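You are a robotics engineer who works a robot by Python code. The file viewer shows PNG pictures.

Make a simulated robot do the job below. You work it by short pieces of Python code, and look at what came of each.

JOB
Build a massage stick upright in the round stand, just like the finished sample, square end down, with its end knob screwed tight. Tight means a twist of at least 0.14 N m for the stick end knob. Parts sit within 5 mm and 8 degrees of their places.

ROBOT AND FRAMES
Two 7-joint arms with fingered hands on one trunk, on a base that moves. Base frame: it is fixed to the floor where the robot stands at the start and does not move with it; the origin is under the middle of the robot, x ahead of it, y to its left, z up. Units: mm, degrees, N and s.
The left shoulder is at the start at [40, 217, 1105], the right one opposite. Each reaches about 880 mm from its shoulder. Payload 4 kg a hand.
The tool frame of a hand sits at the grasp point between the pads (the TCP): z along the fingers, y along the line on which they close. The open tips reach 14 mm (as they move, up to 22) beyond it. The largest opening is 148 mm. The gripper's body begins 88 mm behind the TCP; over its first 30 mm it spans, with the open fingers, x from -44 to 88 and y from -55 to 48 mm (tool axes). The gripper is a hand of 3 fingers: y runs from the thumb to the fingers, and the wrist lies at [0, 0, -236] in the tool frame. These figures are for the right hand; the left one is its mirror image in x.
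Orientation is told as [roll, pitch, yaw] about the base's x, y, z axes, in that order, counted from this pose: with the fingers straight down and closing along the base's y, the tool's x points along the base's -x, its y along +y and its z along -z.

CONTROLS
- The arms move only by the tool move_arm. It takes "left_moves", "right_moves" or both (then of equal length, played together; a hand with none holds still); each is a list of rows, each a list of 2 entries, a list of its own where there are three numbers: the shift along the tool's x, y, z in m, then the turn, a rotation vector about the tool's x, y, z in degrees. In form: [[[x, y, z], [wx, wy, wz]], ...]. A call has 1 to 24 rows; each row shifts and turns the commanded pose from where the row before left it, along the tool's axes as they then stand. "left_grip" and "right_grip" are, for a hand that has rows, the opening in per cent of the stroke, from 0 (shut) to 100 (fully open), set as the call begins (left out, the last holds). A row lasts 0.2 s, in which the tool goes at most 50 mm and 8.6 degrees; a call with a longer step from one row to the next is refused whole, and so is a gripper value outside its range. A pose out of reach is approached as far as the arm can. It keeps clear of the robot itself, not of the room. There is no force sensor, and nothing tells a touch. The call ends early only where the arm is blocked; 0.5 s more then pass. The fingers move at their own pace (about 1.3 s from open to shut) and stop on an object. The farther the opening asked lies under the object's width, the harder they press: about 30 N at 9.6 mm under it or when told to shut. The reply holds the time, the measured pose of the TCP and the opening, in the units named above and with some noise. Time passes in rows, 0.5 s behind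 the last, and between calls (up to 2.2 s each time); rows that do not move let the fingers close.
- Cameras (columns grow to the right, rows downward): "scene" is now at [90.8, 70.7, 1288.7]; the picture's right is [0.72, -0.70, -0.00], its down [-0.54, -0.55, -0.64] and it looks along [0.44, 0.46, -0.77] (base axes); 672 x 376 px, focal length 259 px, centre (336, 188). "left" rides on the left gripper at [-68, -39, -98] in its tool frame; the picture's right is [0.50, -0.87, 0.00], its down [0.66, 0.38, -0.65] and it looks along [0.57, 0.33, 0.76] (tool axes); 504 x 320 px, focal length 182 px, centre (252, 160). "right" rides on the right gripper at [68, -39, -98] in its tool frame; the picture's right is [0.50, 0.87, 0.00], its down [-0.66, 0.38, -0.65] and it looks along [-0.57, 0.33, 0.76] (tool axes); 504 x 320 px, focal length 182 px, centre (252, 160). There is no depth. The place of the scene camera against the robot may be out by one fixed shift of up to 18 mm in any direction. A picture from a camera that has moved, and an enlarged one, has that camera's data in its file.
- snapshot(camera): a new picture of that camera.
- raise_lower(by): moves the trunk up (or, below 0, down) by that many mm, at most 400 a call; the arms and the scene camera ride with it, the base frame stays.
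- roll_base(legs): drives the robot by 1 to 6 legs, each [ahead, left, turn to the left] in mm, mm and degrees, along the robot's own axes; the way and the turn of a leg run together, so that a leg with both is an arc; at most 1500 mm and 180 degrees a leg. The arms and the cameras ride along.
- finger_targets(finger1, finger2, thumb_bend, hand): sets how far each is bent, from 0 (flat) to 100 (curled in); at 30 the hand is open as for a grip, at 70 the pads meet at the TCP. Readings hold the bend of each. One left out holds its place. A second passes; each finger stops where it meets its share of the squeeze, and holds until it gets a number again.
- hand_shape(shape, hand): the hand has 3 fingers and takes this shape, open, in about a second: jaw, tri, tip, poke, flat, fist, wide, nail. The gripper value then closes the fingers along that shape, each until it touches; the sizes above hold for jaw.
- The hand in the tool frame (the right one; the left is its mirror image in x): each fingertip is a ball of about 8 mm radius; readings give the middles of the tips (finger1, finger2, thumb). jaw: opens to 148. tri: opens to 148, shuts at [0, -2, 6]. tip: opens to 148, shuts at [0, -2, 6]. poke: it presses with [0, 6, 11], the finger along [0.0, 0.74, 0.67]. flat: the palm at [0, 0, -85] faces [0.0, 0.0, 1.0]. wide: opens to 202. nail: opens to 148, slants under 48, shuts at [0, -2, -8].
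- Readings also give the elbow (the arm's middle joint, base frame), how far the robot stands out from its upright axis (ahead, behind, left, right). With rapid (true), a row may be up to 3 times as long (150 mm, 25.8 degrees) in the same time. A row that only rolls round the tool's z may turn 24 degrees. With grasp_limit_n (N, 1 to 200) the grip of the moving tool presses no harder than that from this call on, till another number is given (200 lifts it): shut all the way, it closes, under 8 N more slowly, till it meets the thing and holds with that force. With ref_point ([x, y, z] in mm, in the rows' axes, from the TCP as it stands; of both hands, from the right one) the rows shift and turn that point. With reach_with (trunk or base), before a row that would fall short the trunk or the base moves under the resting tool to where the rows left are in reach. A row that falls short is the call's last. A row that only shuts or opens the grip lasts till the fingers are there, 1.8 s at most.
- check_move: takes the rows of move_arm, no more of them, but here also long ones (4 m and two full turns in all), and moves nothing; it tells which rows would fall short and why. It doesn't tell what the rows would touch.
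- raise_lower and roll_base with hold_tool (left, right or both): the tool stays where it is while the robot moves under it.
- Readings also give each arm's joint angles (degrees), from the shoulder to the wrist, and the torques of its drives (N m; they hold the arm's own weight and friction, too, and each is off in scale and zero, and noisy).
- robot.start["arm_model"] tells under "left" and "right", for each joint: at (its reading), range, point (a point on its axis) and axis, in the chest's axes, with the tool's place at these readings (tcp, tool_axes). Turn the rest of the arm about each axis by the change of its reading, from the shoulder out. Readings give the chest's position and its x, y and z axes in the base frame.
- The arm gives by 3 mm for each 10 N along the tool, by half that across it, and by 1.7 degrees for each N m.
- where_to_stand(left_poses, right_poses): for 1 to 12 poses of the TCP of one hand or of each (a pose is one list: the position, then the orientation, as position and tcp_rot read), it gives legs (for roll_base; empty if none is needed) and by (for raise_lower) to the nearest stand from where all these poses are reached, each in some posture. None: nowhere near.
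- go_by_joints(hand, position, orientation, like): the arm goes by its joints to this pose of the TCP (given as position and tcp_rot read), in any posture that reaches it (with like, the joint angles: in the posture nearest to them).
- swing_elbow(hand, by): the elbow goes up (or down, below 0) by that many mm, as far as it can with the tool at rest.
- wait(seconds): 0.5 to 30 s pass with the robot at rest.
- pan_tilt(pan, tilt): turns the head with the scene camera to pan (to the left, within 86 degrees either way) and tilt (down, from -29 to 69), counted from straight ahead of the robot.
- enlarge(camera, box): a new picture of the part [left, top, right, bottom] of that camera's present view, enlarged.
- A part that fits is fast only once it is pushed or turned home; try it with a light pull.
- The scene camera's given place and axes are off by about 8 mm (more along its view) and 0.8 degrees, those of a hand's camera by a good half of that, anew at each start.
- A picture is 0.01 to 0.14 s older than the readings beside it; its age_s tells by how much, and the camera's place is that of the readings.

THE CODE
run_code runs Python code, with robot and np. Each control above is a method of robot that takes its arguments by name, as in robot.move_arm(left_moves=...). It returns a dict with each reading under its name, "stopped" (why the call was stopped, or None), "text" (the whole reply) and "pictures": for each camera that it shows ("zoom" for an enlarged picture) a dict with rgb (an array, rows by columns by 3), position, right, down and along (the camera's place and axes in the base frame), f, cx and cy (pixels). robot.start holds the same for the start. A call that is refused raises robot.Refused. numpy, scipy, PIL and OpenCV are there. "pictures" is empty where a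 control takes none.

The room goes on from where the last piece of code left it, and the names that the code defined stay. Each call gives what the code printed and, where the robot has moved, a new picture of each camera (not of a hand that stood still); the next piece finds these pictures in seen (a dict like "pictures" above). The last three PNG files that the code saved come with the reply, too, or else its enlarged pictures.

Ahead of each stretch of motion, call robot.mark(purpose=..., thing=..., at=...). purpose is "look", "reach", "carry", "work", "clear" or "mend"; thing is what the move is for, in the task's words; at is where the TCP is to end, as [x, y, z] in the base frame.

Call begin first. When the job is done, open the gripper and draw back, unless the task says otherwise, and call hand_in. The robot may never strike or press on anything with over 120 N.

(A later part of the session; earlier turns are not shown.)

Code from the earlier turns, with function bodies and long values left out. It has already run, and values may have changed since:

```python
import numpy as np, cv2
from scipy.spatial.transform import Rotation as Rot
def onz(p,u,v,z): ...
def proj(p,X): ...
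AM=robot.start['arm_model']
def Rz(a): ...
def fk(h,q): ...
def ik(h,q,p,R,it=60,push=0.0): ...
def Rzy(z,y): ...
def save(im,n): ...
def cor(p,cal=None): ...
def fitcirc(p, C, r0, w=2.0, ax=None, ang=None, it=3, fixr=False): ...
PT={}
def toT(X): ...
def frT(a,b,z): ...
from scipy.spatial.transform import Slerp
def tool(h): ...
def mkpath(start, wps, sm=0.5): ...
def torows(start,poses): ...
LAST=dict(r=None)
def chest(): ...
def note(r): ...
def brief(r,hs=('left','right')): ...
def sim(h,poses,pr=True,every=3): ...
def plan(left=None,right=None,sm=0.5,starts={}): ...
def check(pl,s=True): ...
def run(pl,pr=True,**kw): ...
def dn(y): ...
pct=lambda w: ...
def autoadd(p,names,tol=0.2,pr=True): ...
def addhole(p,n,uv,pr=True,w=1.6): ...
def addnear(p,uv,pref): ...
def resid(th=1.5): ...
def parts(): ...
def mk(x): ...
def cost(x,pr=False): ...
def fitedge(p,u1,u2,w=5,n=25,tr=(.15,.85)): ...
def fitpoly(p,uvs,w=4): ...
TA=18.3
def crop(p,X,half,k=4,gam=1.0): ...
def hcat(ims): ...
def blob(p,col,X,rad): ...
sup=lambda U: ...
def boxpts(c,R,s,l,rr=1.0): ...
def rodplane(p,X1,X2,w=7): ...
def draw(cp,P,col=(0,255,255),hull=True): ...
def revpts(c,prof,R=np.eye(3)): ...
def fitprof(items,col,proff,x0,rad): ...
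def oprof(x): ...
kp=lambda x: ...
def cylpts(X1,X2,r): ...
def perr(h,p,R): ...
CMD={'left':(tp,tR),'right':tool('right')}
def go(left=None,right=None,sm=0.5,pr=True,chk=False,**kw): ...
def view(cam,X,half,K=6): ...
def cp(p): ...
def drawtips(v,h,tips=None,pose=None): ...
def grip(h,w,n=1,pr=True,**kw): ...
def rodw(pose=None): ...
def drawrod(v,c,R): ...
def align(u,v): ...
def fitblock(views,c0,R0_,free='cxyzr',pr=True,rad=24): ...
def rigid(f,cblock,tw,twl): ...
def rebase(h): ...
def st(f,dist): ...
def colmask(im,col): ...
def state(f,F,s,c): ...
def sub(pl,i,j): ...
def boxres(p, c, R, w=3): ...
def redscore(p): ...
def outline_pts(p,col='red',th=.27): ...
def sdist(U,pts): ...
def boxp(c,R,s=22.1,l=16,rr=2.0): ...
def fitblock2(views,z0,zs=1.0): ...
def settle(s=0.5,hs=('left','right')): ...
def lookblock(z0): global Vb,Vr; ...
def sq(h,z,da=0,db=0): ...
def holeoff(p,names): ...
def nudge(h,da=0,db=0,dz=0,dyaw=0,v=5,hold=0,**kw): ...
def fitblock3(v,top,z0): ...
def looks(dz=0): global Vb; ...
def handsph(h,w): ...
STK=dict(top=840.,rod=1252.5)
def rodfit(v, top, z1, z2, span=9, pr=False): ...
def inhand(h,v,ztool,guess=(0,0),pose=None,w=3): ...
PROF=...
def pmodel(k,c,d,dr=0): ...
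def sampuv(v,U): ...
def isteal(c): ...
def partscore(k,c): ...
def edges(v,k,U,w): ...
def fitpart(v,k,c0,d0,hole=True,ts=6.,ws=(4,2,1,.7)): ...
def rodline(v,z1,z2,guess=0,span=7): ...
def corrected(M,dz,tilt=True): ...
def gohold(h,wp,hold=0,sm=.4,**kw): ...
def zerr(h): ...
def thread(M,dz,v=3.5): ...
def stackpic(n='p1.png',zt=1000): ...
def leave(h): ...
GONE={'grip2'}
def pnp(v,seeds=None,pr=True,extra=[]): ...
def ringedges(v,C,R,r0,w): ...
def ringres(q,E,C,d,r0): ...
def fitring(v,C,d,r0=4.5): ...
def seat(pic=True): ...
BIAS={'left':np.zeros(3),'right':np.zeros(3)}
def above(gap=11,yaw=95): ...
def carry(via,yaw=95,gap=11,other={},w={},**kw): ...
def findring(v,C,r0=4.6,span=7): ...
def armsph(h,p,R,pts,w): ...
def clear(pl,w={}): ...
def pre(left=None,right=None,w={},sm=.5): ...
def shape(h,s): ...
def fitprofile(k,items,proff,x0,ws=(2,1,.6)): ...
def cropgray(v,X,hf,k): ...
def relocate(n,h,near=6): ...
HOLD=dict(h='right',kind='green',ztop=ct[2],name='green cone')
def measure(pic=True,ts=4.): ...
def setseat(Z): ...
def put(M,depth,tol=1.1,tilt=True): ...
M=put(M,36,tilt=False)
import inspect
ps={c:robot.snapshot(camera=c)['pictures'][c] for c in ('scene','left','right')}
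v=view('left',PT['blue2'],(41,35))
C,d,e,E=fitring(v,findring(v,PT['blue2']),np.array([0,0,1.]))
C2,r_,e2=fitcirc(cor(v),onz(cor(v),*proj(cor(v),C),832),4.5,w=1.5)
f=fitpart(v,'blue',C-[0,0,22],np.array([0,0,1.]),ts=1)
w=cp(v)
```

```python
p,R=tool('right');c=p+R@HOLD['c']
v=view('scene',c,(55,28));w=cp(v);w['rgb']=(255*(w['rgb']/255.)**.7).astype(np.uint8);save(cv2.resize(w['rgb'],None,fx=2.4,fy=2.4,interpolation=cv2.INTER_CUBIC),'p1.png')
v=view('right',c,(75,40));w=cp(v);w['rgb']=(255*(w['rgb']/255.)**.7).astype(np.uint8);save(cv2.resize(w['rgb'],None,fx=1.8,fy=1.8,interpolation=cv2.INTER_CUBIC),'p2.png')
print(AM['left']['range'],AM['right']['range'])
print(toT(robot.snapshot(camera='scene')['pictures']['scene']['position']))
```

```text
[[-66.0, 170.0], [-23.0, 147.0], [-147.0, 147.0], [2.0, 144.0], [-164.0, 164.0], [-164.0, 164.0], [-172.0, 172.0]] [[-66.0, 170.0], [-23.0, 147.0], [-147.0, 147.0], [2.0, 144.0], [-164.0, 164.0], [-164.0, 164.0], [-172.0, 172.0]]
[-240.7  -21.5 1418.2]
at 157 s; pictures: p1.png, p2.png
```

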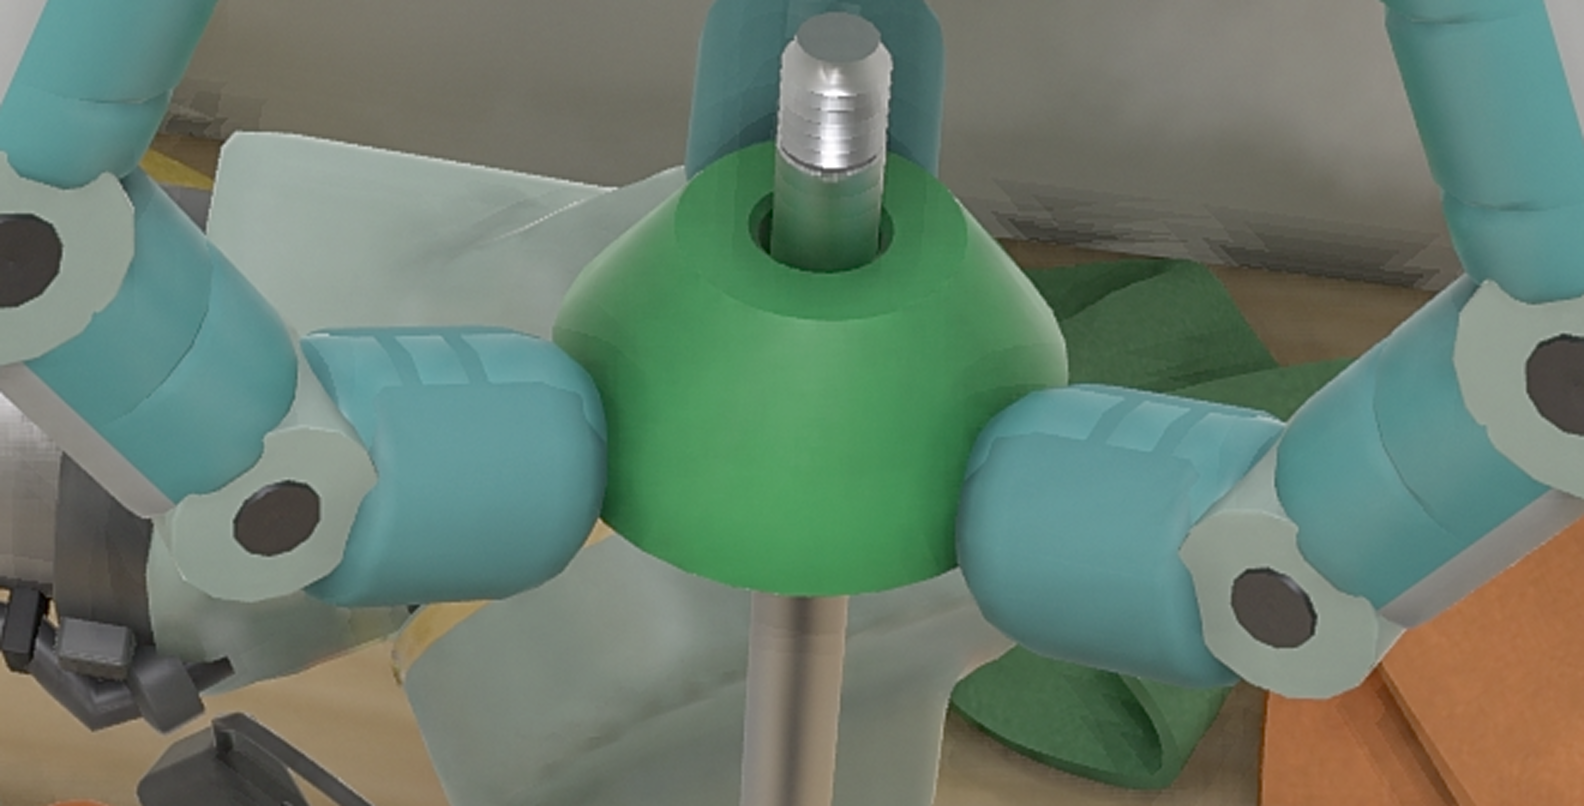

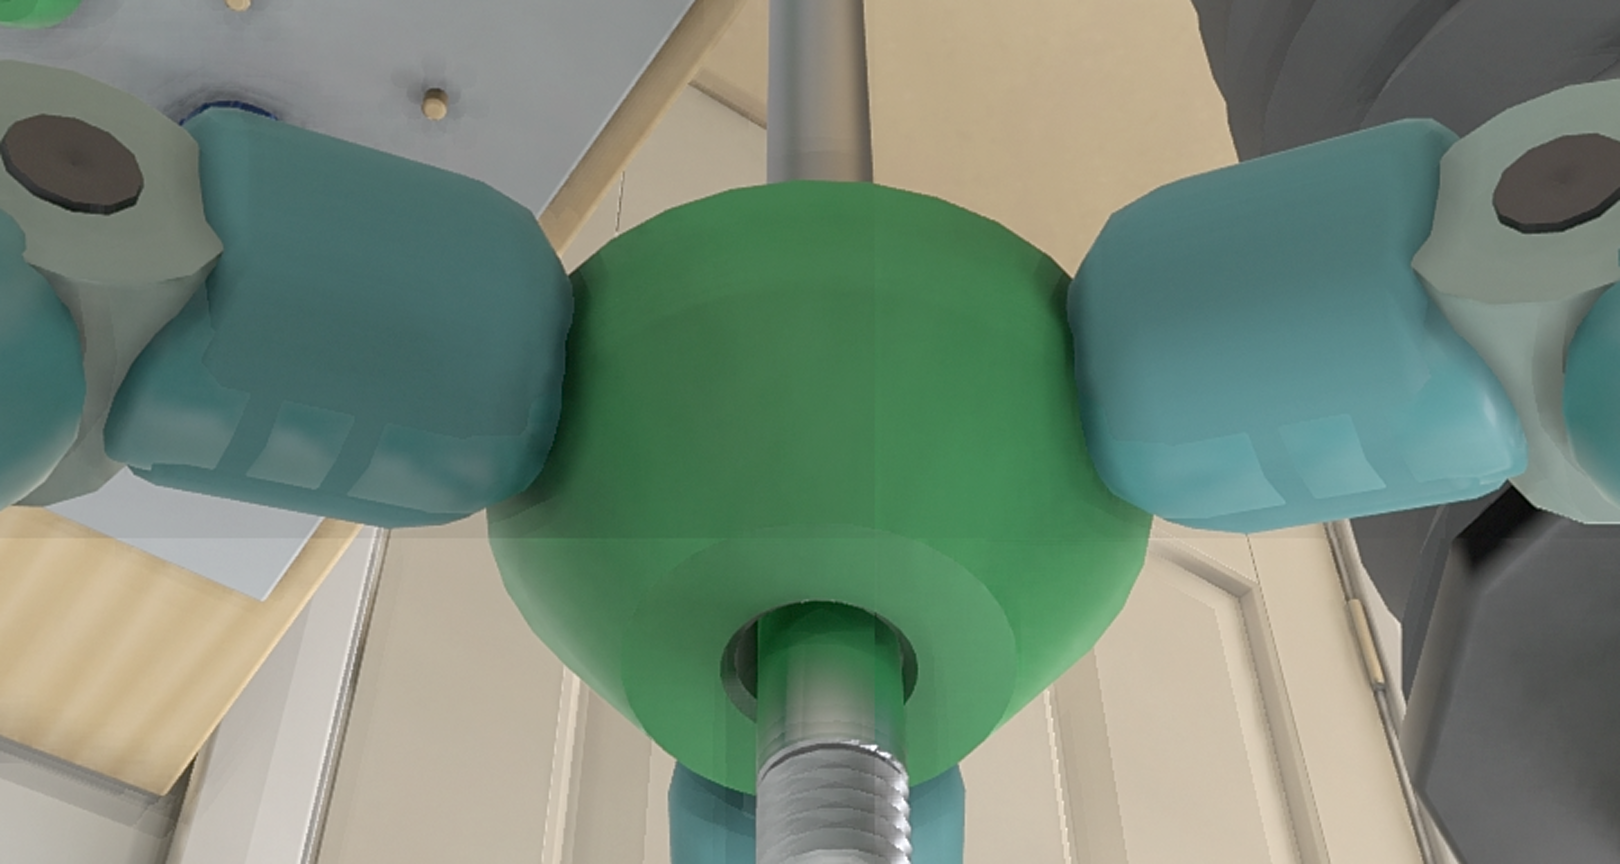

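```python
A_=Rz(TA)@[1,0,0];B_=Rz(TA)@[0,1,0];UP=np.array([0,0,1.])
def hpose(h,roll,el=0,az=0):
    # hand-over axis from right to left, raised by el toward the left, turned by az
    Q=Rz(az)@Rot.from_rotvec(A_*np.radians(el)).as_matrix()
    R=Rzy(B_,-A_) if h=='right' else Rzy(-B_,-A_)
    return Q@Rot.from_rotvec(B_*np.radians(roll)).as_matrix()@R
def qs_(h,start,wps,q0=None):
    ps=mkpath(start,wps);c,Ax=chest();q=np.array(q0 if q0 is not None else LAST['r'][h+'_joint angles']);em=0;Q=[]
    for p,R in ps:
        q,e=ik(h,q,Ax.T@(p-c),Ax.T@R);em=max(em,e);Q.append(q)
    pts=fk(h,q)[2]@Ax.T+c
    return q,em,len(ps),np.round(toT(pts[3])),np.round(toT(pts[5]))
for H in [(60,20,1360),(90,60,1360)]:
  for el in(0,-25):
    for az in (0,-15):
      for rr,rl in((0,60),(0,-60),(30,-30),(-30,30),(-60,0),(60,0)):
        qr=qs_('right',CMD['right'],leave('right')+[(frT(*H),hpose('right',rr,el,az))])
        ql=qs_('left',CMD['left'],[(frT(79,257,900),dn(93)),(frT(79,257,1200),dn(93)),(frT(*H),hpose('left',rl,el,az))])
        print(H,el,az,rr,rl,'R',np.round(qr[0]),'%.0f'%qr[1],qr[3],'L',np.round(ql[0]),'%.0f'%ql[1],ql[3])
```

```text
(60, 20, 1360) 0 0 0 60 R [ 81.  19. -52. 105. -73.  46.  56.] 0 [ -36. -420. 1196.] L [ 72.  66. -39. 122. -51.  45. 107.] 0 [ -55.  457. 1204.]
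(60, 20, 1360) 0 0 0 -60 R [ 81.  19. -52. 105. -73.  46.  56.] 0 [ -36. -420. 1196.] L [ 75.  67. -43. 122. -48.  44. -15.] 0 [ -59.  460. 1212.]
(60, 20, 1360) 0 0 30 -30 R [ 84.  21. -56. 105. -67.  42.  83.] 0 [ -40. -430. 1211.] L [ 74.  67. -42. 122. -49.  44.  16.] 0 [ -58.  459. 1209.]
(60, 20, 1360) 0 0 -30 30 R [ 80.  18. -49. 105. -76.  48.  26.] 0 [ -34. -414. 1188.] L [ 73.  67. -40. 122. -51.  45.  77.] 0 [ -56.  458. 1206.]
(60, 20, 1360) 0 0 -60 0 R [ 79.  18. -49. 105. -77.  49.  -3.] 0 [ -34. -413. 1185.] L [ 73.  67. -41. 122. -50.  45.  46.] 0 [ -57.  458. 1207.]
(60, 20, 1360) 0 0 60 0 R [ 88.  23. -62. 105. -58.  37. 109.] 0 [ -46. -441. 1233.] L [ 73.  67. -41. 122. -50.  45.  46.] 0 [ -57.  458. 1207.]
(60, 20, 1360) 0 -15 0 60 R [  87.   25.  -59.  119. -108.   33.  101.] 0 [ -50. -449. 1228.] L [ 72.  58. -39. 109. -45.  66.  88.] 0 [ -18.  422. 1192.]
(60, 20, 1360) 0 -15 0 -60 R [  87.   25.  -59.  119. -108.   33.  101.] 0 [ -50. -449. 1228.] L [ 75.  60. -44. 109. -42.  64. -34.] 0 [ -23.  428. 1203.]
(60, 20, 1360) 0 -15 30 -30 R [  90.   26.  -64.  119. -107.   28.  134.] 0 [ -56. -457. 1246.] L [ 75.  59. -42. 109. -42.  65.  -4.] 0 [ -22.  427. 1200.]
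(60, 20, 1360) 0 -15 -30 30 R [  86.   24.  -59.  119. -108.   34.   70.] 0 [ -49. -448. 1225.] L [ 73.  59. -41. 109. -44.  65.  57.] 0 [ -20.  424. 1196.]
(60, 20, 1360) 0 -15 -60 0 R [  88.   25.  -61.  119. -108.   32.   42.] 0 [ -52. -452. 1234.] L [ 74.  59. -42. 109. -43.  65.  27.] 0 [ -21.  426. 1198.]
(60, 20, 1360) 0 -15 60 0 R [  99.   29.  -75.  119. -105.   17.  172.] 0 [ -69. -469. 1289.] L [ 74.  59. -42. 109. -43.  65.  27.] 0 [ -21.  426. 1198.]
(60, 20, 1360) -25 0 0 60 R [101.  18. -62.  95. -75.  68.  53.] 0 [ -39. -410. 1313.] L [ 52.  64. -35. 128.  -1.  24.  58.] 0 [ -67.  454. 1145.]
(60, 20, 1360) -25 0 0 -60 R [101.  18. -62.  95. -75.  68.  53.] 0 [ -39. -410. 1313.] L [ 55.  66. -39. 128.   5.  25. -69.] 0 [ -69.  458. 1155.]
(60, 20, 1360) -25 0 30 -30 R [103.  19. -65.  95. -71.  65.  82.] 0 [ -44. -414. 1323.] L [ 53.  65. -37. 128.   1.  25. -35.] 0 [ -68.  456. 1149.]
(60, 20, 1360) -25 0 -30 30 R [100.  17. -60.  95. -77.  69.  24.] 0 [ -36. -407. 1307.] L [ 52.  64. -35. 128.  -2.  24.  29.] 0 [ -67.  453. 1143.]
(60, 20, 1360) -25 0 -60 0 R [ 99.  17. -58.  95. -78.  70.  -6.] 0 [ -35. -405. 1303.] L [ 52.  64. -35. 128.  -1.  24.  -2.] 0 [ -67.  454. 1145.]
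(60, 20, 1360) -25 0 60 0 R [106.  20. -69.  95. -66.  62. 111.] 0 [ -51. -419. 1338.] L [ 52.  64. -35. 128.  -1.  24.  -2.] 0 [ -67.  454. 1145.]
(60, 20, 1360) -25 -15 0 60 R [105.  22. -65. 107. -90.  58.  83.] 0 [ -56. -429. 1336.] L [ 59.  59. -41. 116.  -8.  47.  58.] 0 [ -38.  430. 1145.]
(60, 20, 1360) -25 -15 0 -60 R [105.  22. -65. 107. -90.  58.  83.] 0 [ -56. -429. 1336.] L [ 61.  60. -45. 116.  -5.  48. -66.] 0 [ -39.  434. 1154.]
(60, 20, 1360) -25 -15 30 -30 R [107.  23. -68. 107. -87.  55. 113.] 0 [ -61. -433. 1346.] L [ 58.  59. -41. 116.  -8.  47. -32.] 0 [ -38.  429. 1145.]
(60, 20, 1360) -25 -15 -30 30 R [104.  21. -63. 107. -92.  59.  53.] 0 [ -53. -427. 1330.] L [ 58.  59. -40. 116.  -9.  47.  29.] 0 [ -37.  428. 1142.]
(60, 20, 1360) -25 -15 -60 0 R [104.  21. -63. 107. -92.  60.  23.] 0 [ -52. -426. 1328.] L [ 58.  59. -40. 116. -10.  47.  -1.] 0 [ -37.  428. 1142.]
(60, 20, 1360) -25 -15 60 0 R [111.  24. -73. 107. -82.  50. 143.] 0 [ -71. -437. 1362.] L [ 58.  59. -40. 116. -10.  47.  -1.] 0 [ -37.  428. 1142.]
(90, 60, 1360) 0 0 0 60 R [ 82.  12. -53.  97. -74.  47.  52.] 0 [ -18. -378. 1200.] L [ 72.  69. -40. 113. -44.  54.  93.] 0 [ -69.  467. 1208.]
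(90, 60, 1360) 0 0 0 -60 R [ 82.  12. -53.  97. -74.  47.  52.] 0 [ -18. -378. 1200.] L [ 76.  71. -47. 113. -40.  53. -30.] 0 [ -75.  472. 1219.]
(90, 60, 1360) 0 0 30 -30 R [ 84.  14. -57.  97. -69.  43.  80.] 0 [ -20. -387. 1214.] L [ 75.  70. -45. 113. -41.  53.   1.] 0 [ -73.  471. 1216.]
(90, 60, 1360) 0 0 -30 30 R [ 81.  11. -51.  97. -77.  49.  22.] 0 [ -17. -373. 1193.] L [ 73.  70. -42. 113. -43.  54.  62.] 0 [ -71.  469. 1210.]
(90, 60, 1360) 0 0 -60 0 R [ 80.  11. -51.  97. -78.  50.  -7.] 0 [ -17. -371. 1191.] L [ 74.  70. -43. 113. -42.  54.  32.] 0 [ -72.  469. 1213.]
(90, 60, 1360) 0 0 60 0 R [ 88.  16. -63.  97. -59.  38. 106.] 0 [ -24. -398. 1234.] L [ 74.  70. -43. 113. -42.  54.  32.] 0 [ -72.  469. 1213.]
(90, 60, 1360) 0 -15 0 60 R [  87.   17.  -61.  111. -109.   33.   98.] 0 [ -29. -408. 1230.] L [ 74.  61. -42. 100. -43.  76.  78.] 0 [ -27.  433. 1201.]
(90, 60, 1360) 0 -15 0 -60 R [  87.   17.  -61.  111. -109.   33.   98.] 0 [ -29. -408. 1230.] L [ 78.  62. -48. 100. -39.  75. -45.] 0 [ -33.  438. 1213.]
(90, 60, 1360) 0 -15 30 -30 R [  90.   19.  -65.  111. -107.   28.  130.] 0 [ -32. -416. 1246.] L [ 77.  62. -46. 100. -40.  75. -14.] 0 [ -31.  437. 1210.]
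(90, 60, 1360) 0 -15 -30 30 R [  87.   17.  -61.  111. -109.   33.   67.] 0 [ -28. -407. 1227.] L [ 76.  61. -44. 100. -42.  76.  47.] 0 [ -29.  435. 1205.]
(90, 60, 1360) 0 -15 -60 0 R [  89.   18.  -63.  111. -108.   31.   39.] 0 [ -30. -412. 1237.] L [ 76.  62. -45. 100. -41.  75.  17.] 0 [ -30.  436. 1208.]
(90, 60, 1360) 0 -15 60 0 R [  98.   21.  -76.  111. -104.   17.  169.] 0 [ -43. -428. 1289.] L [ 76.  62. -45. 100. -41.  75.  17.] 0 [ -30.  436. 1208.]
(90, 60, 1360) -25 0 0 60 R [102.  11. -63.  85. -76.  68.  50.] 0 [ -23. -366. 1318.] L [ 55.  70. -40. 119.   3.  38.  48.] 0 [ -84.  471. 1167.]
(90, 60, 1360) -25 0 0 -60 R [102.  11. -63.  85. -76.  68.  50.] 0 [ -23. -366. 1318.] L [ 65.  73. -54. 119.  13.  40. -82.] 0 [ -88.  478. 1193.]
(90, 60, 1360) -25 0 30 -30 R [103.  11. -66.  85. -72.  66.  79.] 0 [ -27. -370. 1327.] L [ 59.  71. -46. 119.   8.  39. -47.] 0 [ -86.  475. 1180.]
(90, 60, 1360) -25 0 -30 30 R [100.  10. -61.  85. -78.  70.  20.] 0 [ -21. -364. 1312.] L [ 55.  70. -40. 119.   3.  38.  18.] 0 [ -84.  471. 1168.]
(90, 60, 1360) -25 0 -60 0 R [100.  10. -60.  85. -80.  71. -10.] 0 [ -20. -362. 1309.] L [ 56.  70. -42. 119.   5.  38. -13.] 0 [ -85.  472. 1171.]
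(90, 60, 1360) -25 0 60 0 R [106.  12. -70.  85. -67.  63. 107.] 0 [ -32. -375. 1340.] L [ 56.  70. -42. 119.   5.  38. -13.] 0 [ -85.  472. 1171.]
(90, 60, 1360) -25 -15 0 60 R [105.  15. -67.  98. -91.  57.  81.] 0 [ -37. -388. 1338.] L [ 62.  63. -46. 107.  -7.  60.  52.] 0 [ -48.  444. 1164.]
(90, 60, 1360) -25 -15 0 -60 R [105.  15. -67.  98. -91.  57.  81.] 0 [ -37. -388. 1338.] L [ 65.  64. -51. 107.  -4.  60. -72.] 0 [ -49.  448. 1175.]
(90, 60, 1360) -25 -15 30 -30 R [107.  15. -69.  98. -88.  54. 111.] 0 [ -41. -391. 1348.] L [ 62.  63. -47. 107.  -7.  60. -39.] 0 [ -48.  444. 1165.]
(90, 60, 1360) -25 -15 -30 30 R [104.  14. -65.  98. -93.  59.  51.] 0 [ -34. -386. 1333.] L [ 61.  63. -45. 107.  -8.  60.  22.] 0 [ -47.  443. 1161.]
(90, 60, 1360) -25 -15 -60 0 R [104.  14. -65.  98. -93.  59.  21.] 0 [ -34. -385. 1332.] L [ 61.  63. -45. 107.  -8.  60.  -7.] 0 [ -47.  443. 1161.]
(90, 60, 1360) -25 -15 60 0 R [110.  16. -74.  98. -83.  50. 140.] 0 [ -49. -395. 1363.] L [ 61.  63. -45. 107.  -8.  60.  -7.] 0 [ -47.  443. 1161.]
at 157 s; pictures: none, as the robot has not moved
```

```python
HO=frT(60,20,1360);RHO=hpose('right',0)
SB=(frT(60,-150,1360),RHO)
wR=leave('right')+[(frT(20,-70,1325),Slerp([0,1],Rot.from_matrix([CMD['right'][1],RHO]))(.35).as_matrix()),SB]
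wL=[(frT(110.6,27.9,829),dn(90),10)]
if pre(wL,wR,w={'right':47}):
    robot.mark(purpose='clear',thing='green cone',at=SB[0].tolist())
    grip('right',47,2,pr=False)
    STK['top']=941
    v=stackpic('p1.png')
    r=go(left=wL,right=wR)
    v=view('left',PT['blue2'],(60,40));C,d,e,E=fitring(v,findring(v,PT['blue2']),np.array([0,0,1.]));p,R=tool('left');print('ring in tool',R.T@(C-p),toT(C),e)
    save(v,'p2.png')
```

```text
left 6 rows; clearance {'rod': (46, 5, 12), 'shelf': (77, 0, 14), 'wall': (214, 0, 21)} limit j5 25 end q [  70.   35.  -93.  104. -139.   96.   54.]
right 16 rows; clearance {'rod': (16, 1, 0), 'shelf': (160, 15, 15), 'wall': (519, 0, 6)} limit j2 21 end q [ 79.  40. -48. 101. -51.  64.  29.]
arm to arm 94 at row 0
t 163.3 stopped None chest z 1235.4
  left T [110.5  27.8 829.8] rot [-0.2, -0.3, 108.2] w 59.2 q [  69.   35.  -92.  105. -140.   97.   53.] elbowT [  42.   293.7 1120.2]
     tips [[-32.0, 18.8, 6.4], [32.5, 18.6, 5.8], [0.2, -38.0, 6.1]] tq [15.03, 2.25, 6.38, 1.44, 0.02, -0.1, -0.04]
  right T [  60.4 -150.  1358.7] rot [91.3, -89.7, 16.7] w 47.5 q [ 78.  40. -46. 103. -52.  63.  31.] elbowT [-123.8 -527.  1196.6]
     tips [[26.7, 14.6, -7.6], [-26.6, 15.6, -8.3], [0.3, -31.1, -8.1]] tq [20.77, -0.27, 5.77, 0.49, 0.43, -0.3, -0.03]
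   left err ([1.0, -0.67, 0.08], [0.3, -0.1, -0.15])
   right err ([0.05, -0.42, -2.5], [0.04, 0.35, -0.17])
ring in tool [-2.1 -2.2 -5.1] [113.8  29.3 834.1] 0.01748933314343004
at 163 s; pictures: scene, right, left, p1.png, p2.png
```

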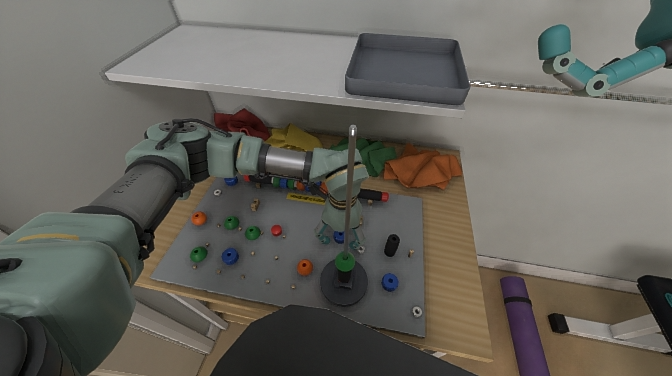

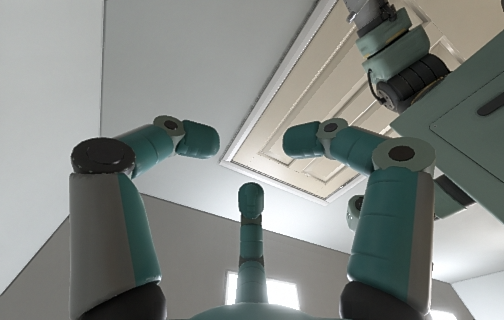

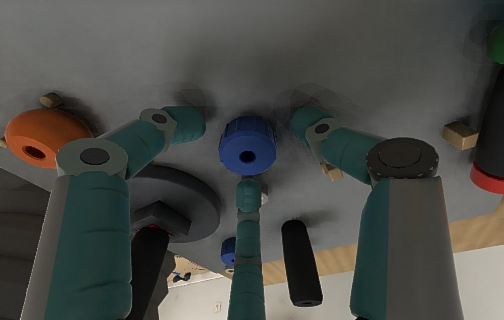

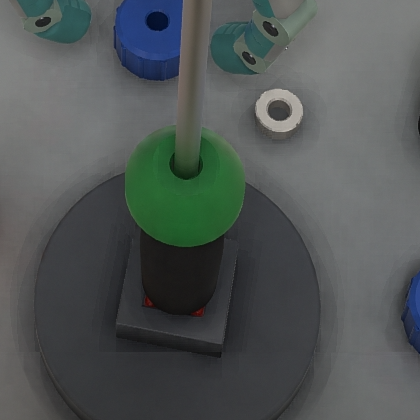

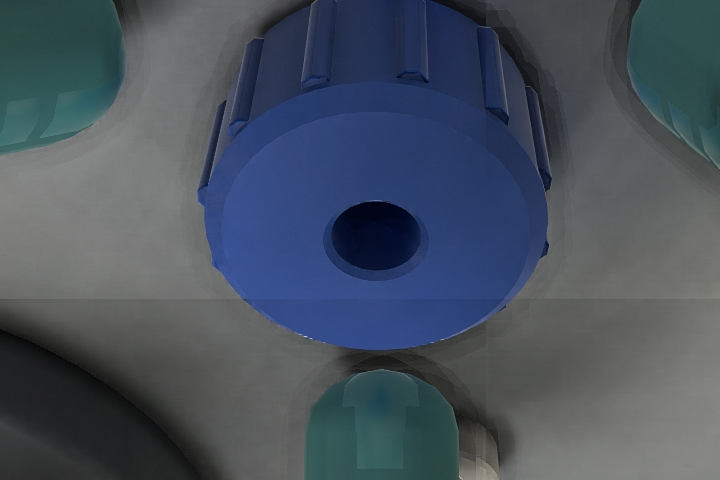

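```python
_fitring=fitring
R0=dict(blue=4.6)
def fitring(v,C,d,r0=None): return _fitring(v,C,d,r0 or R0.get(HOLD['kind'],4.5))
HOLD=dict(h='left',kind='blue',ztop=-3.,name='blue roller')
robot.mark(purpose='reach',thing='blue roller',at=CMD['left'][0].tolist())
grip('left',0,1,grasp_limit_n=8)
Z=seat()
```

```text
t 165.0 stopped None chest z 1235.4
  left T [111.   28.6 828.2] rot [-0.2, -0.3, 108.2] w 29.7 q [  69.   35.  -92.  105. -140.   97.   53.] elbowT [  42.   293.7 1120.2]
     tips [[-20.0, 11.8, 4.6], [21.1, 11.7, 4.4], [-0.3, -20.8, 6.5]] tq [14.88, 1.34, 6.37, 1.65, -0.09, -0.01, 0.0]
   err ([1.44, 1.54, -1.15], [0.33, -0.1, -0.12]) bend [62.0, 61.0, 63.0]
ring: top in tool [ 1.5  2.7 -4.2] tilt [0.7 0.9] res 0.019
outline: bottom in tool [ 4.9  4.8 22. ] tilt [-0.8  0. ] n 88 res 0.09 dr 0.15
at 165 s; pictures: scene, left, p1.png
```

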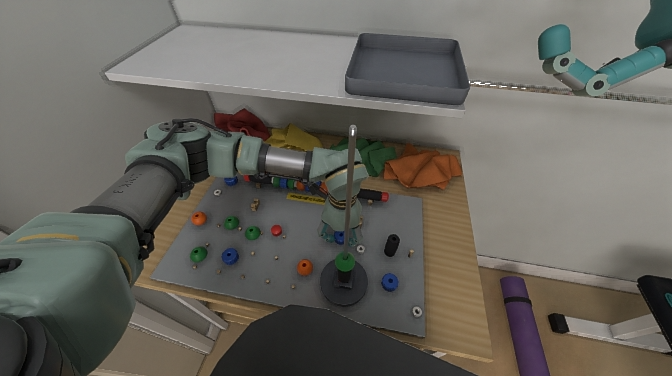

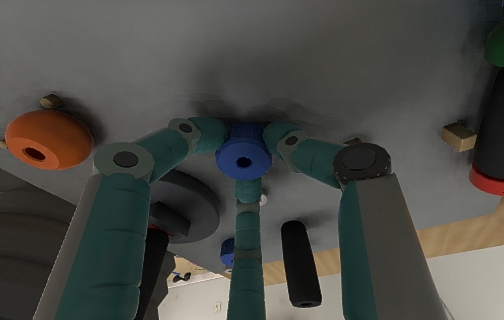

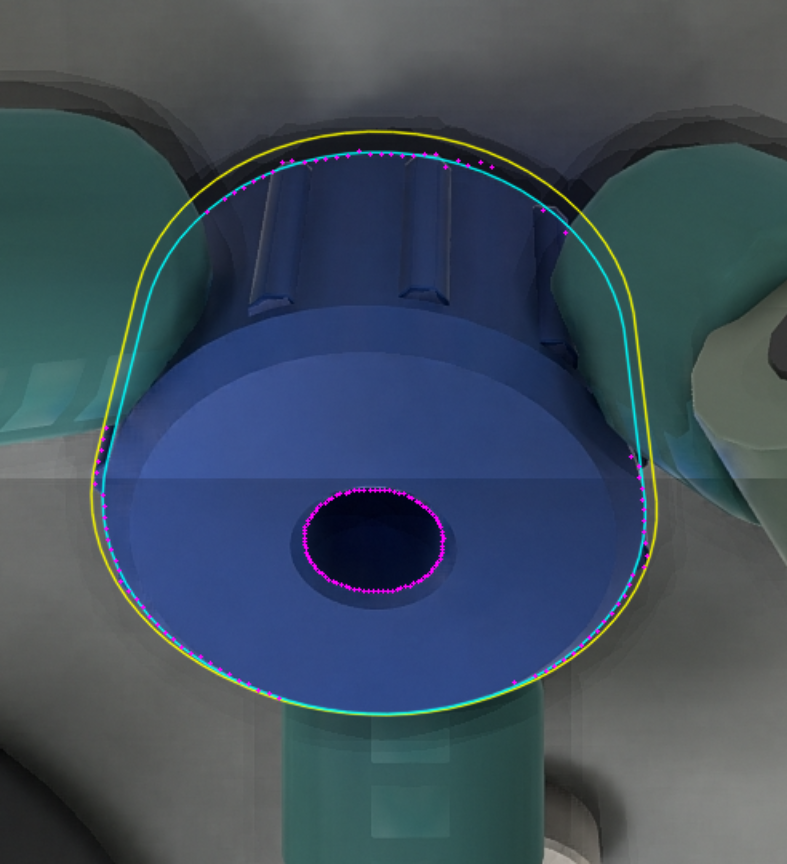

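```python
PROF['blue']=[(15.6,0),(17.9,2.2),(17.9,19.8),(15.6,22)]
setseat(Z);GONE.add('blue2')
p,R=CMD['left']
M=carry([(p+[0,0,25],R,14),(frT(118,40,960),R)],gap=9)
```

```text
Traceback (most recent call last):
  File "code88", line 39, in carry
    h=HOLD['h'];p,R=above(gap,yaw);s=1 if h=='left' else -1;p0,Rs=CMD[h];a=toT(via[-1][0] if via else p0)
                    ~~~~~^^^^^^^^^
  File "code88", line 36, in above
    h=HOLD['h'];R=dn(yaw);R=align(R@HOLD['d']+[1e-8,0,0],np.array([0,0,1.]))@R
                  ~~^^^^^
  File "code18", line 79, in dn
    def dn(y): return down(TA+y)
                      ~~~~^^^^^^
  File "code6", line 8, in down
    def down(yaw): return Rz(yaw)@R0
                          ~~~~~~~^~~
ValueError: matmul: Input operand 1 does not have enough dimensions (has 0, gufunc core with signature (n?,k),(k,m?)->(n?,m?) requires 1)
at 165 s; pictures: none, as the robot has not moved
```

```python
RING0=dict(blue=4.6);R0=np.diag([-1.,1.,-1.])
def fitring(v,C,d,r0=None): return _fitring(v,C,d,r0 or RING0.get(HOLD['kind'],4.5))
assert np.allclose(dn(90),CMD['left'][1],atol=1e-6)
p,R=CMD['left']
M=carry([(p+[0,0,25],R,14),(frT(118,40,960),R)],gap=9)
```

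```text
left 18 rows; clearance {'rod': (18, 17, 0), 'shelf': (47, 8, 10), 'wall': (199, 6, 21)} limit j5 24 end q [ 119.   30.  -72.  109. -107.  139.   53.]
arm to arm 99 at row 14
t 169.0 None w 28.8 q [ 120.   29.  -73.  109. -105.  138.   54.] err ([0.88, -0.92, 0.64], [0.17, 0.09, -0.16])
  left: n 90 res 0.02 | rod -0.00 slope 0.000 conf 6.5 | off 1.27 tilt 0.25
  scene: n 90 res 0.10 | rod 0.30 slope 0.000 conf 5.0 | off 0.03 tilt -0.32
offset T [1.59, 0.21] tilt T [0.1, -0.31] gap 9.6 / 8.7 in tool [ 1.9  2.2 17.1] soff [-2.1 -0.2 -0.9]
at 169 s; pictures: scene, left, p1.png
```

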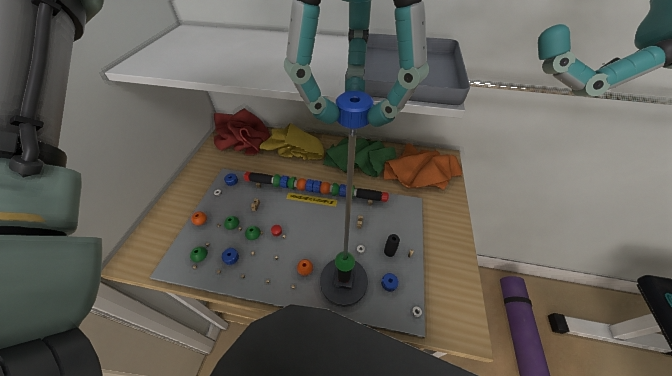

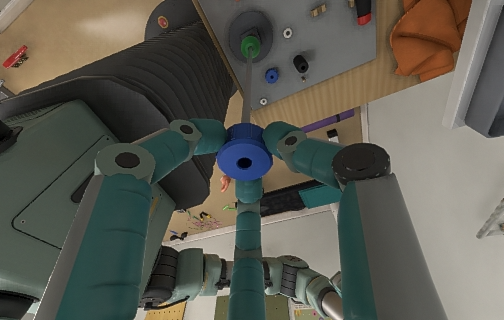

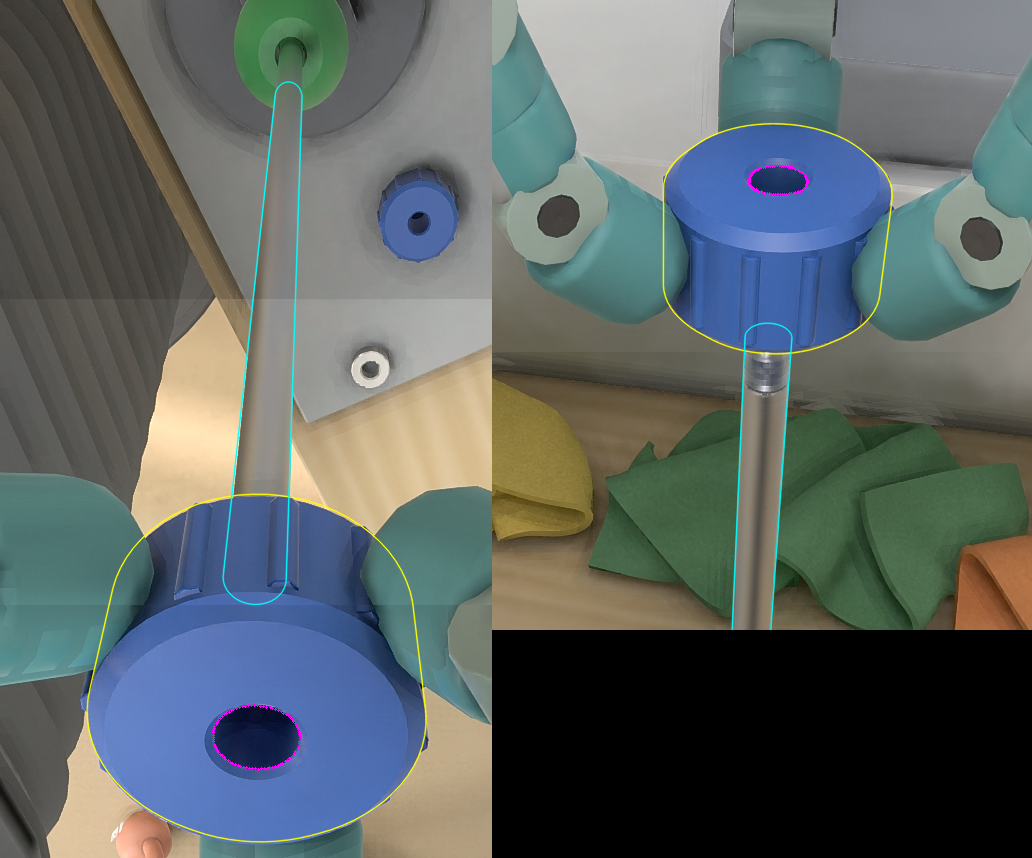

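```python
BIAS['left']=BIAS['left']-M['off']*.6
M=put(M,38,tol=2.0,tilt=False)
```

```text
t 171.2 None w 29.2 err ([0.55, -1.09, 0.54], [0.23, 0.05, -0.19]) tq [13.25, -0.09, 5.3, -2.22, -0.04, 0.0, 0.04]
load dz -0.1 [[-19.7, 11.8, 5.1], [20.8, 11.2, 6.4], [-0.3, -20.8, 6.5]]
at 171 s; pictures: scene, left, p2.png
```

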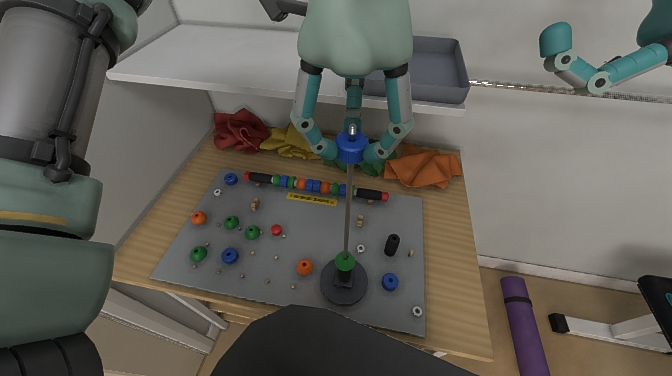

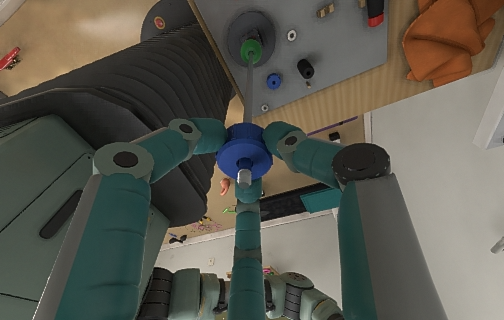

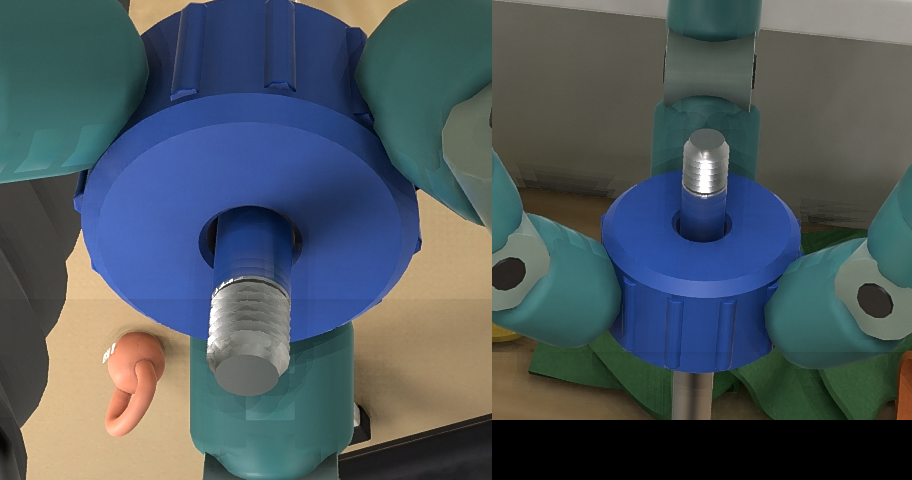

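```python
def tcp_for(n,yaw,z,cy=-1.4):
    R=dn(yaw);p=PT[n]-R@[0,cy,0];p[2]=z;return p,R
def route(h,n,yaw,z,cy=-1.4,mid=None):
    p,R=tcp_for(n,yaw,z,cy);a=toT(p);u=a[:2]/np.linalg.norm(a[:2]);R0_=CMD[h][1];sl=Slerp([0,1],Rot.from_matrix([R0_,R]))
    m=mid if mid is not None else u*max(115,np.linalg.norm(a[:2])*.45)
    return leave(h)+[(frT(*(m/np.linalg.norm(m)*60),1284),sl(.05).as_matrix()),(frT(*m,1225),sl(.2).as_matrix()),(p+[0,0,70],R),(p,R,25)]
wL=route('left','green2',93,838)
if pre(wL,None,w={'left':90}):
    robot.mark(purpose='clear',thing='blue roller',at=wL[0][0].tolist())
    shape('left','nail');STK['top']=963
    stackpic('p1.png')
    robot.mark(purpose='reach',thing='green cone',at=(wL[-1][0]-[0,0,30]).tolist())
    r=go(left=wL,left_grip=pct(47))
    HOLD=dict(h='left',kind='green',ztop=-21.5,name='green cone')
    v=view('left',PT['green2'],(70,45));C,d,e,E=fitring(v,findring(v,PT['green2']),UP);p,R=tool('left');print('ring in tool',R.T@(C-p),toT(C),e,toT(onz(cor(v),*proj(cor(v),C),830.1)))
    save(v,'p2.png')
```

```text
left 18 rows; clearance {'rod': (10, 4, 0), 'shelf': (99, 9, 10), 'wall': (23, 13, 21)} limit j4 16 end q [  68.   70.  -95.  115. -132.   83.   38.]
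arm to arm 106 at row 1
t 176.6 stopped None chest z 1232.6
  left T [ 77.  257.5 836.5] rot [-0.1, 0.0, 111.2] w 47.6 q [  67.   70.  -93.  116. -133.   84.   39.] elbowT [ -83.7  469.9 1173.2]
     tips [[-27.9, 14.4, -8.2], [26.7, 14.5, -8.2], [-0.4, -31.9, -8.1]] tq [9.37, 5.69, 5.72, 1.7, -0.15, -0.07, 0.03]
   left err ([0.16, 0.52, -1.09], [-0.22, 0.07, -0.08])
ring in tool [-2.  -3.4  4.3] [ 81.3 260.2 832.6] 0.01987868465932996 [ 80.4 258.5 830.1]
at 177 s; pictures: scene, right, left, p1.png, p2.png
```

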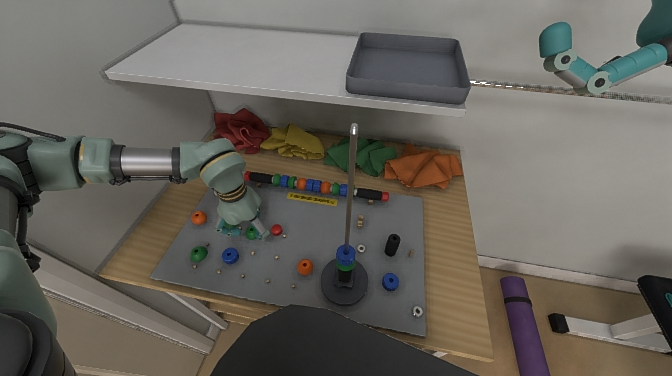

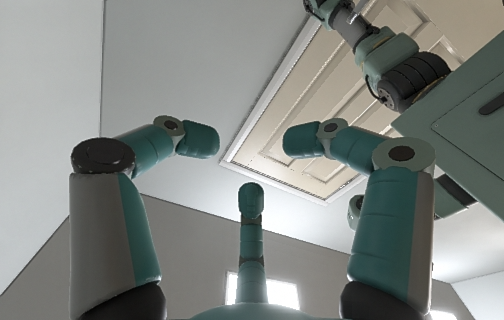

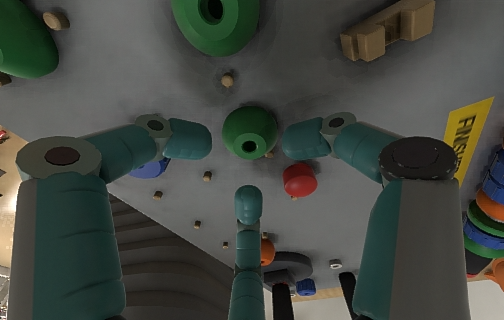

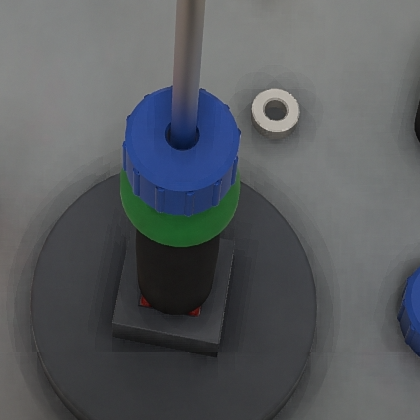

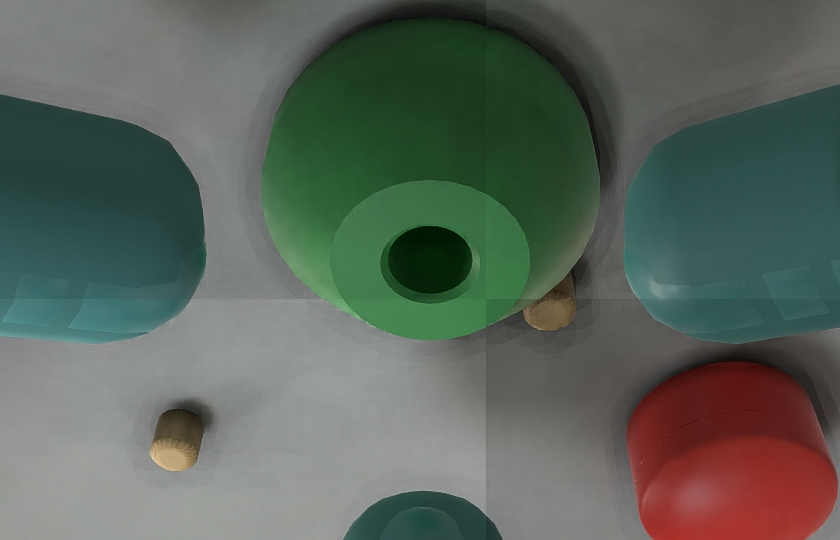

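```python
RING0=dict(left=4.6,right=4.5)
def fitring(v,C,d,r0=None): return _fitring(v,C,d,r0 or RING0[v['cam']])
def ringtool(h,n,half=(70,45),pic='p2.png'):
    v=view(h,PT[n],half);C,d,e,E=fitring(v,findring(v,PT[n]),UP);p,R=tool(h);c=R.T@(C-p)
    print(n,'ring in tool',c,'T',toT(C),'res %.3f'%e,'tilt',np.degrees(d[:2]))
    if pic: save(v,pic)
    return c
def descend(h,c,zring,centre=(0,-1.4),v=9,hold=0,**kw):
    p,R=CMD[h];q=p+R@[c[0]-centre[0],c[1]-centre[1],c[2]-zring];mid=np.r_[q[:2],q[2]+min(8,(p[2]-q[2])/2)]
    return gohold(h,[(mid,R,v+4),(q,R,v/2)],hold=hold,**kw)
c=ringtool('left','green2')
r=descend('left',c,-22.,(-.4,-1.4));print(r['left_fingertips'])
c=ringtool('left','green2')
```

```text
green2 ring in tool [-0.7 -2.6  6.5] T [ 80.5 258.7 830.4] res 0.019 tilt [ 0.1 -0.6]
t 178.0 None w 47.6 err ([-0.03, 0.31, 0.69], [-0.17, -0.02, -0.02]) tq [9.34, 5.79, 5.69, 1.21, -0.04, -0.11, -0.05]
[[-27.9, 14.4, -8.2], [26.7, 14.5, -8.2], [-0.4, -31.9, -8.1]]
green2 ring in tool [ -1.4  -0.8 -20.6] T [ 79.7 259.5 830.8] res 0.015 tilt [ 0.1 -0.4]
at 178 s; pictures: scene, left, p2.png
```

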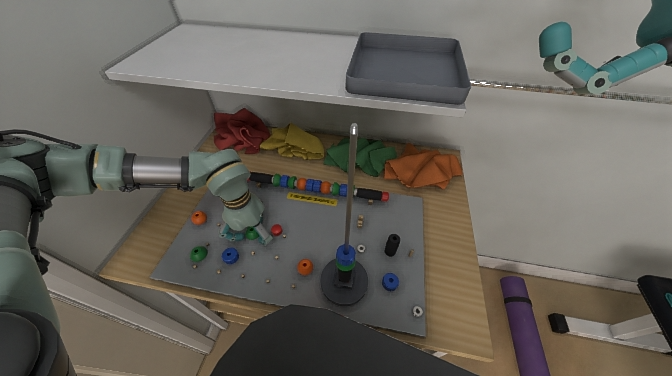

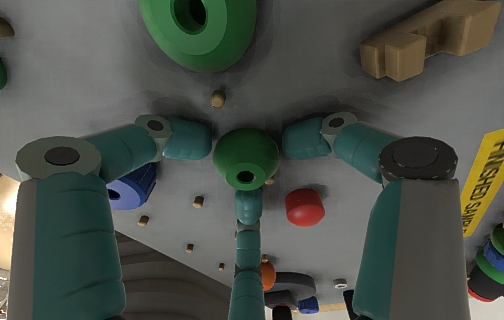

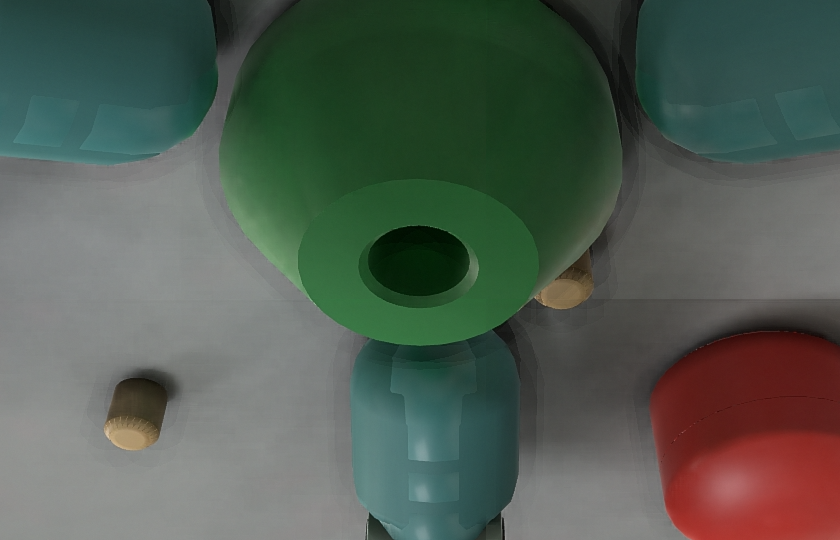

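```python
r=nudge('left',dz=-1.8);print(r['left_fingertips'])
grip('left',0,1,grasp_limit_n=7)
Z=seat()
```

```text
t 178.7 None w 48.4 err ([0.27, 0.52, 2.09], [-0.18, -0.04, -0.02]) tq [8.63, 5.1, 5.02, 1.18, -0.02, -0.05, -0.02]
[[-27.1, 16.4, -7.5], [26.7, 15.6, -8.3], [0.7, -30.3, -8.0]]
t 179.6 stopped None chest z 1232.6
  left T [ 80.1 258.8 809.1] rot [-0.2, 0.0, 111.2] w 36.1 q [  63.   69.  -94.  113. -134.   80.   40.] elbowT [ -78.   462.8 1161.6]
     tips [[-23.3, 14.0, -7.9], [21.3, 13.1, -7.9], [0.1, -25.4, -8.4]] tq [8.58, 5.55, 4.52, 1.14, 0.12, -0.01, -0.01]
   err ([0.62, 0.7, 2.11], [-0.17, -0.15, -0.02]) bend [64.0, 65.0, 55.0]
ring: top in tool [  0.9   0.6 -21.1] tilt [0.8 0.1] res 0.019
outline: bottom in tool [ 1.9  2.1 -0.4] tilt [-0.9 -3.2] n 94 res 0.10 dr 0.11
at 180 s; pictures: scene, left, p1.png
```

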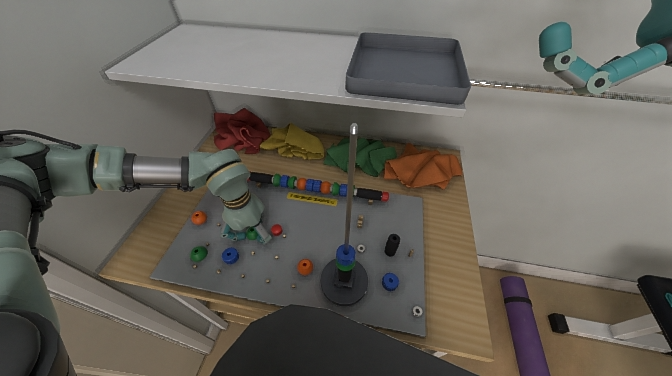

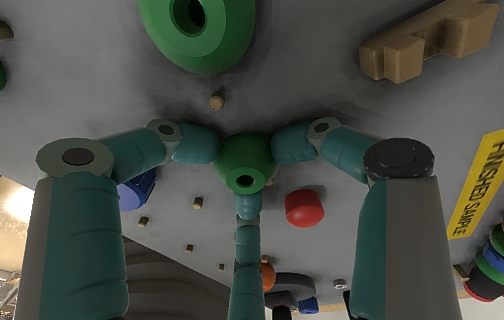

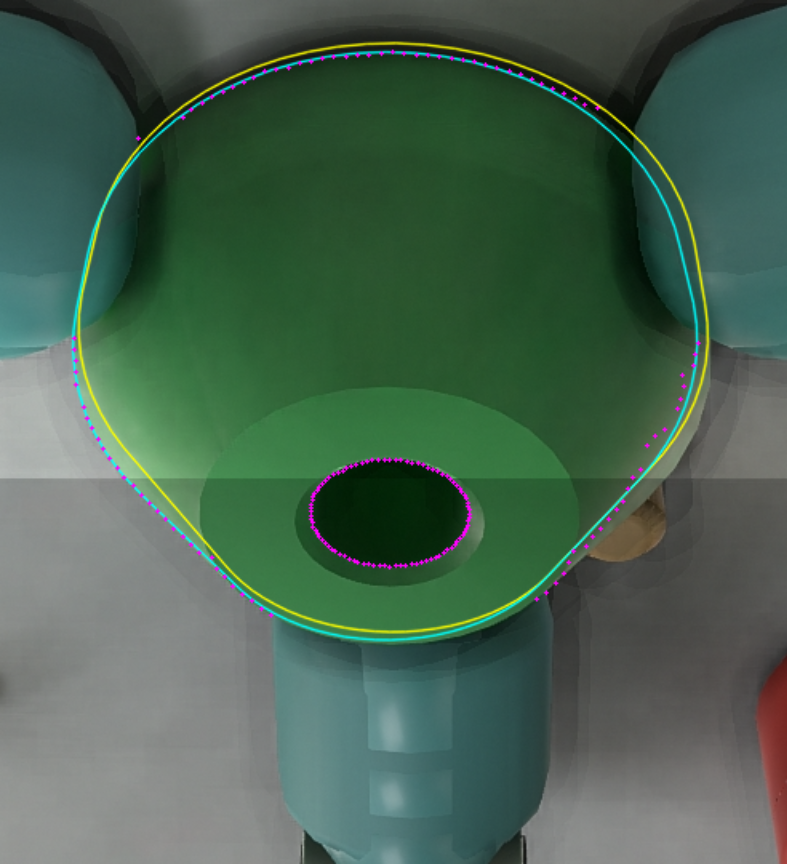

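```python
setseat(Z);GONE.add('green2')
def toho(roll):
    p,R=CMD['left'];RL=hpose('left',roll);sl=Slerp([0,1],Rot.from_matrix([R,RL]));a=toT(p)
    return [(p+[0,0,20],R,9),(p+[0,0,60],R,30),(frT(85,175,1040),sl(.25).as_matrix()),(frT(85,105,1230),sl(.62).as_matrix()),(frT(68,55,1325),sl(.88).as_matrix()),(HO,RL,35,6)]
def rpre(RL,ct,gapz):
    # right TCP on the cone's axis, gapz along the left tool's z
    return HO+RL@[ct[0],ct[1],gapz]-RHO@[0,-1.4,0],RHO
for roll in(60,-60):
    wL=toho(roll);wR=[(*rpre(wL[-1][1],Z['ct'],22),8)]
    print(roll,pre(wL,wR))
```

```text
left 21 rows; clearance {'rod': (92, 17, 5), 'shelf': (72, 10, 10), 'wall': (22, 6, 21)} limit j4 22 end q [ 82.  70. -53. 122. -40.  41.  99.]
right 22 rows; clearance {'rod': (59, 21, 2), 'shelf': (143, 10, 15), 'wall': (586, 21, 0)} limit j4 38 end q [ 85.  24. -57. 106. -61.  42.  49.]
arm to arm 28 at row 21
60 True
left 21 rows; clearance {'rod': (85, 15, 1), 'shelf': (84, 9, 10), 'wall': (-6, 12, 21)} limit j4 15 end q [ 80.  70. -51. 122. -42.  42. -20.]
right 22 rows; clearance {'rod': (58, 21, 2), 'shelf': (144, 14, 15), 'wall': (586, 21, 0)} limit j4 38 end q [ 85.  24. -57. 106. -62.  42.  49.]
arm to arm 28 at row 21
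NOT RUN: every row is in reach
-60 False
at 180 s; pictures: scene
```

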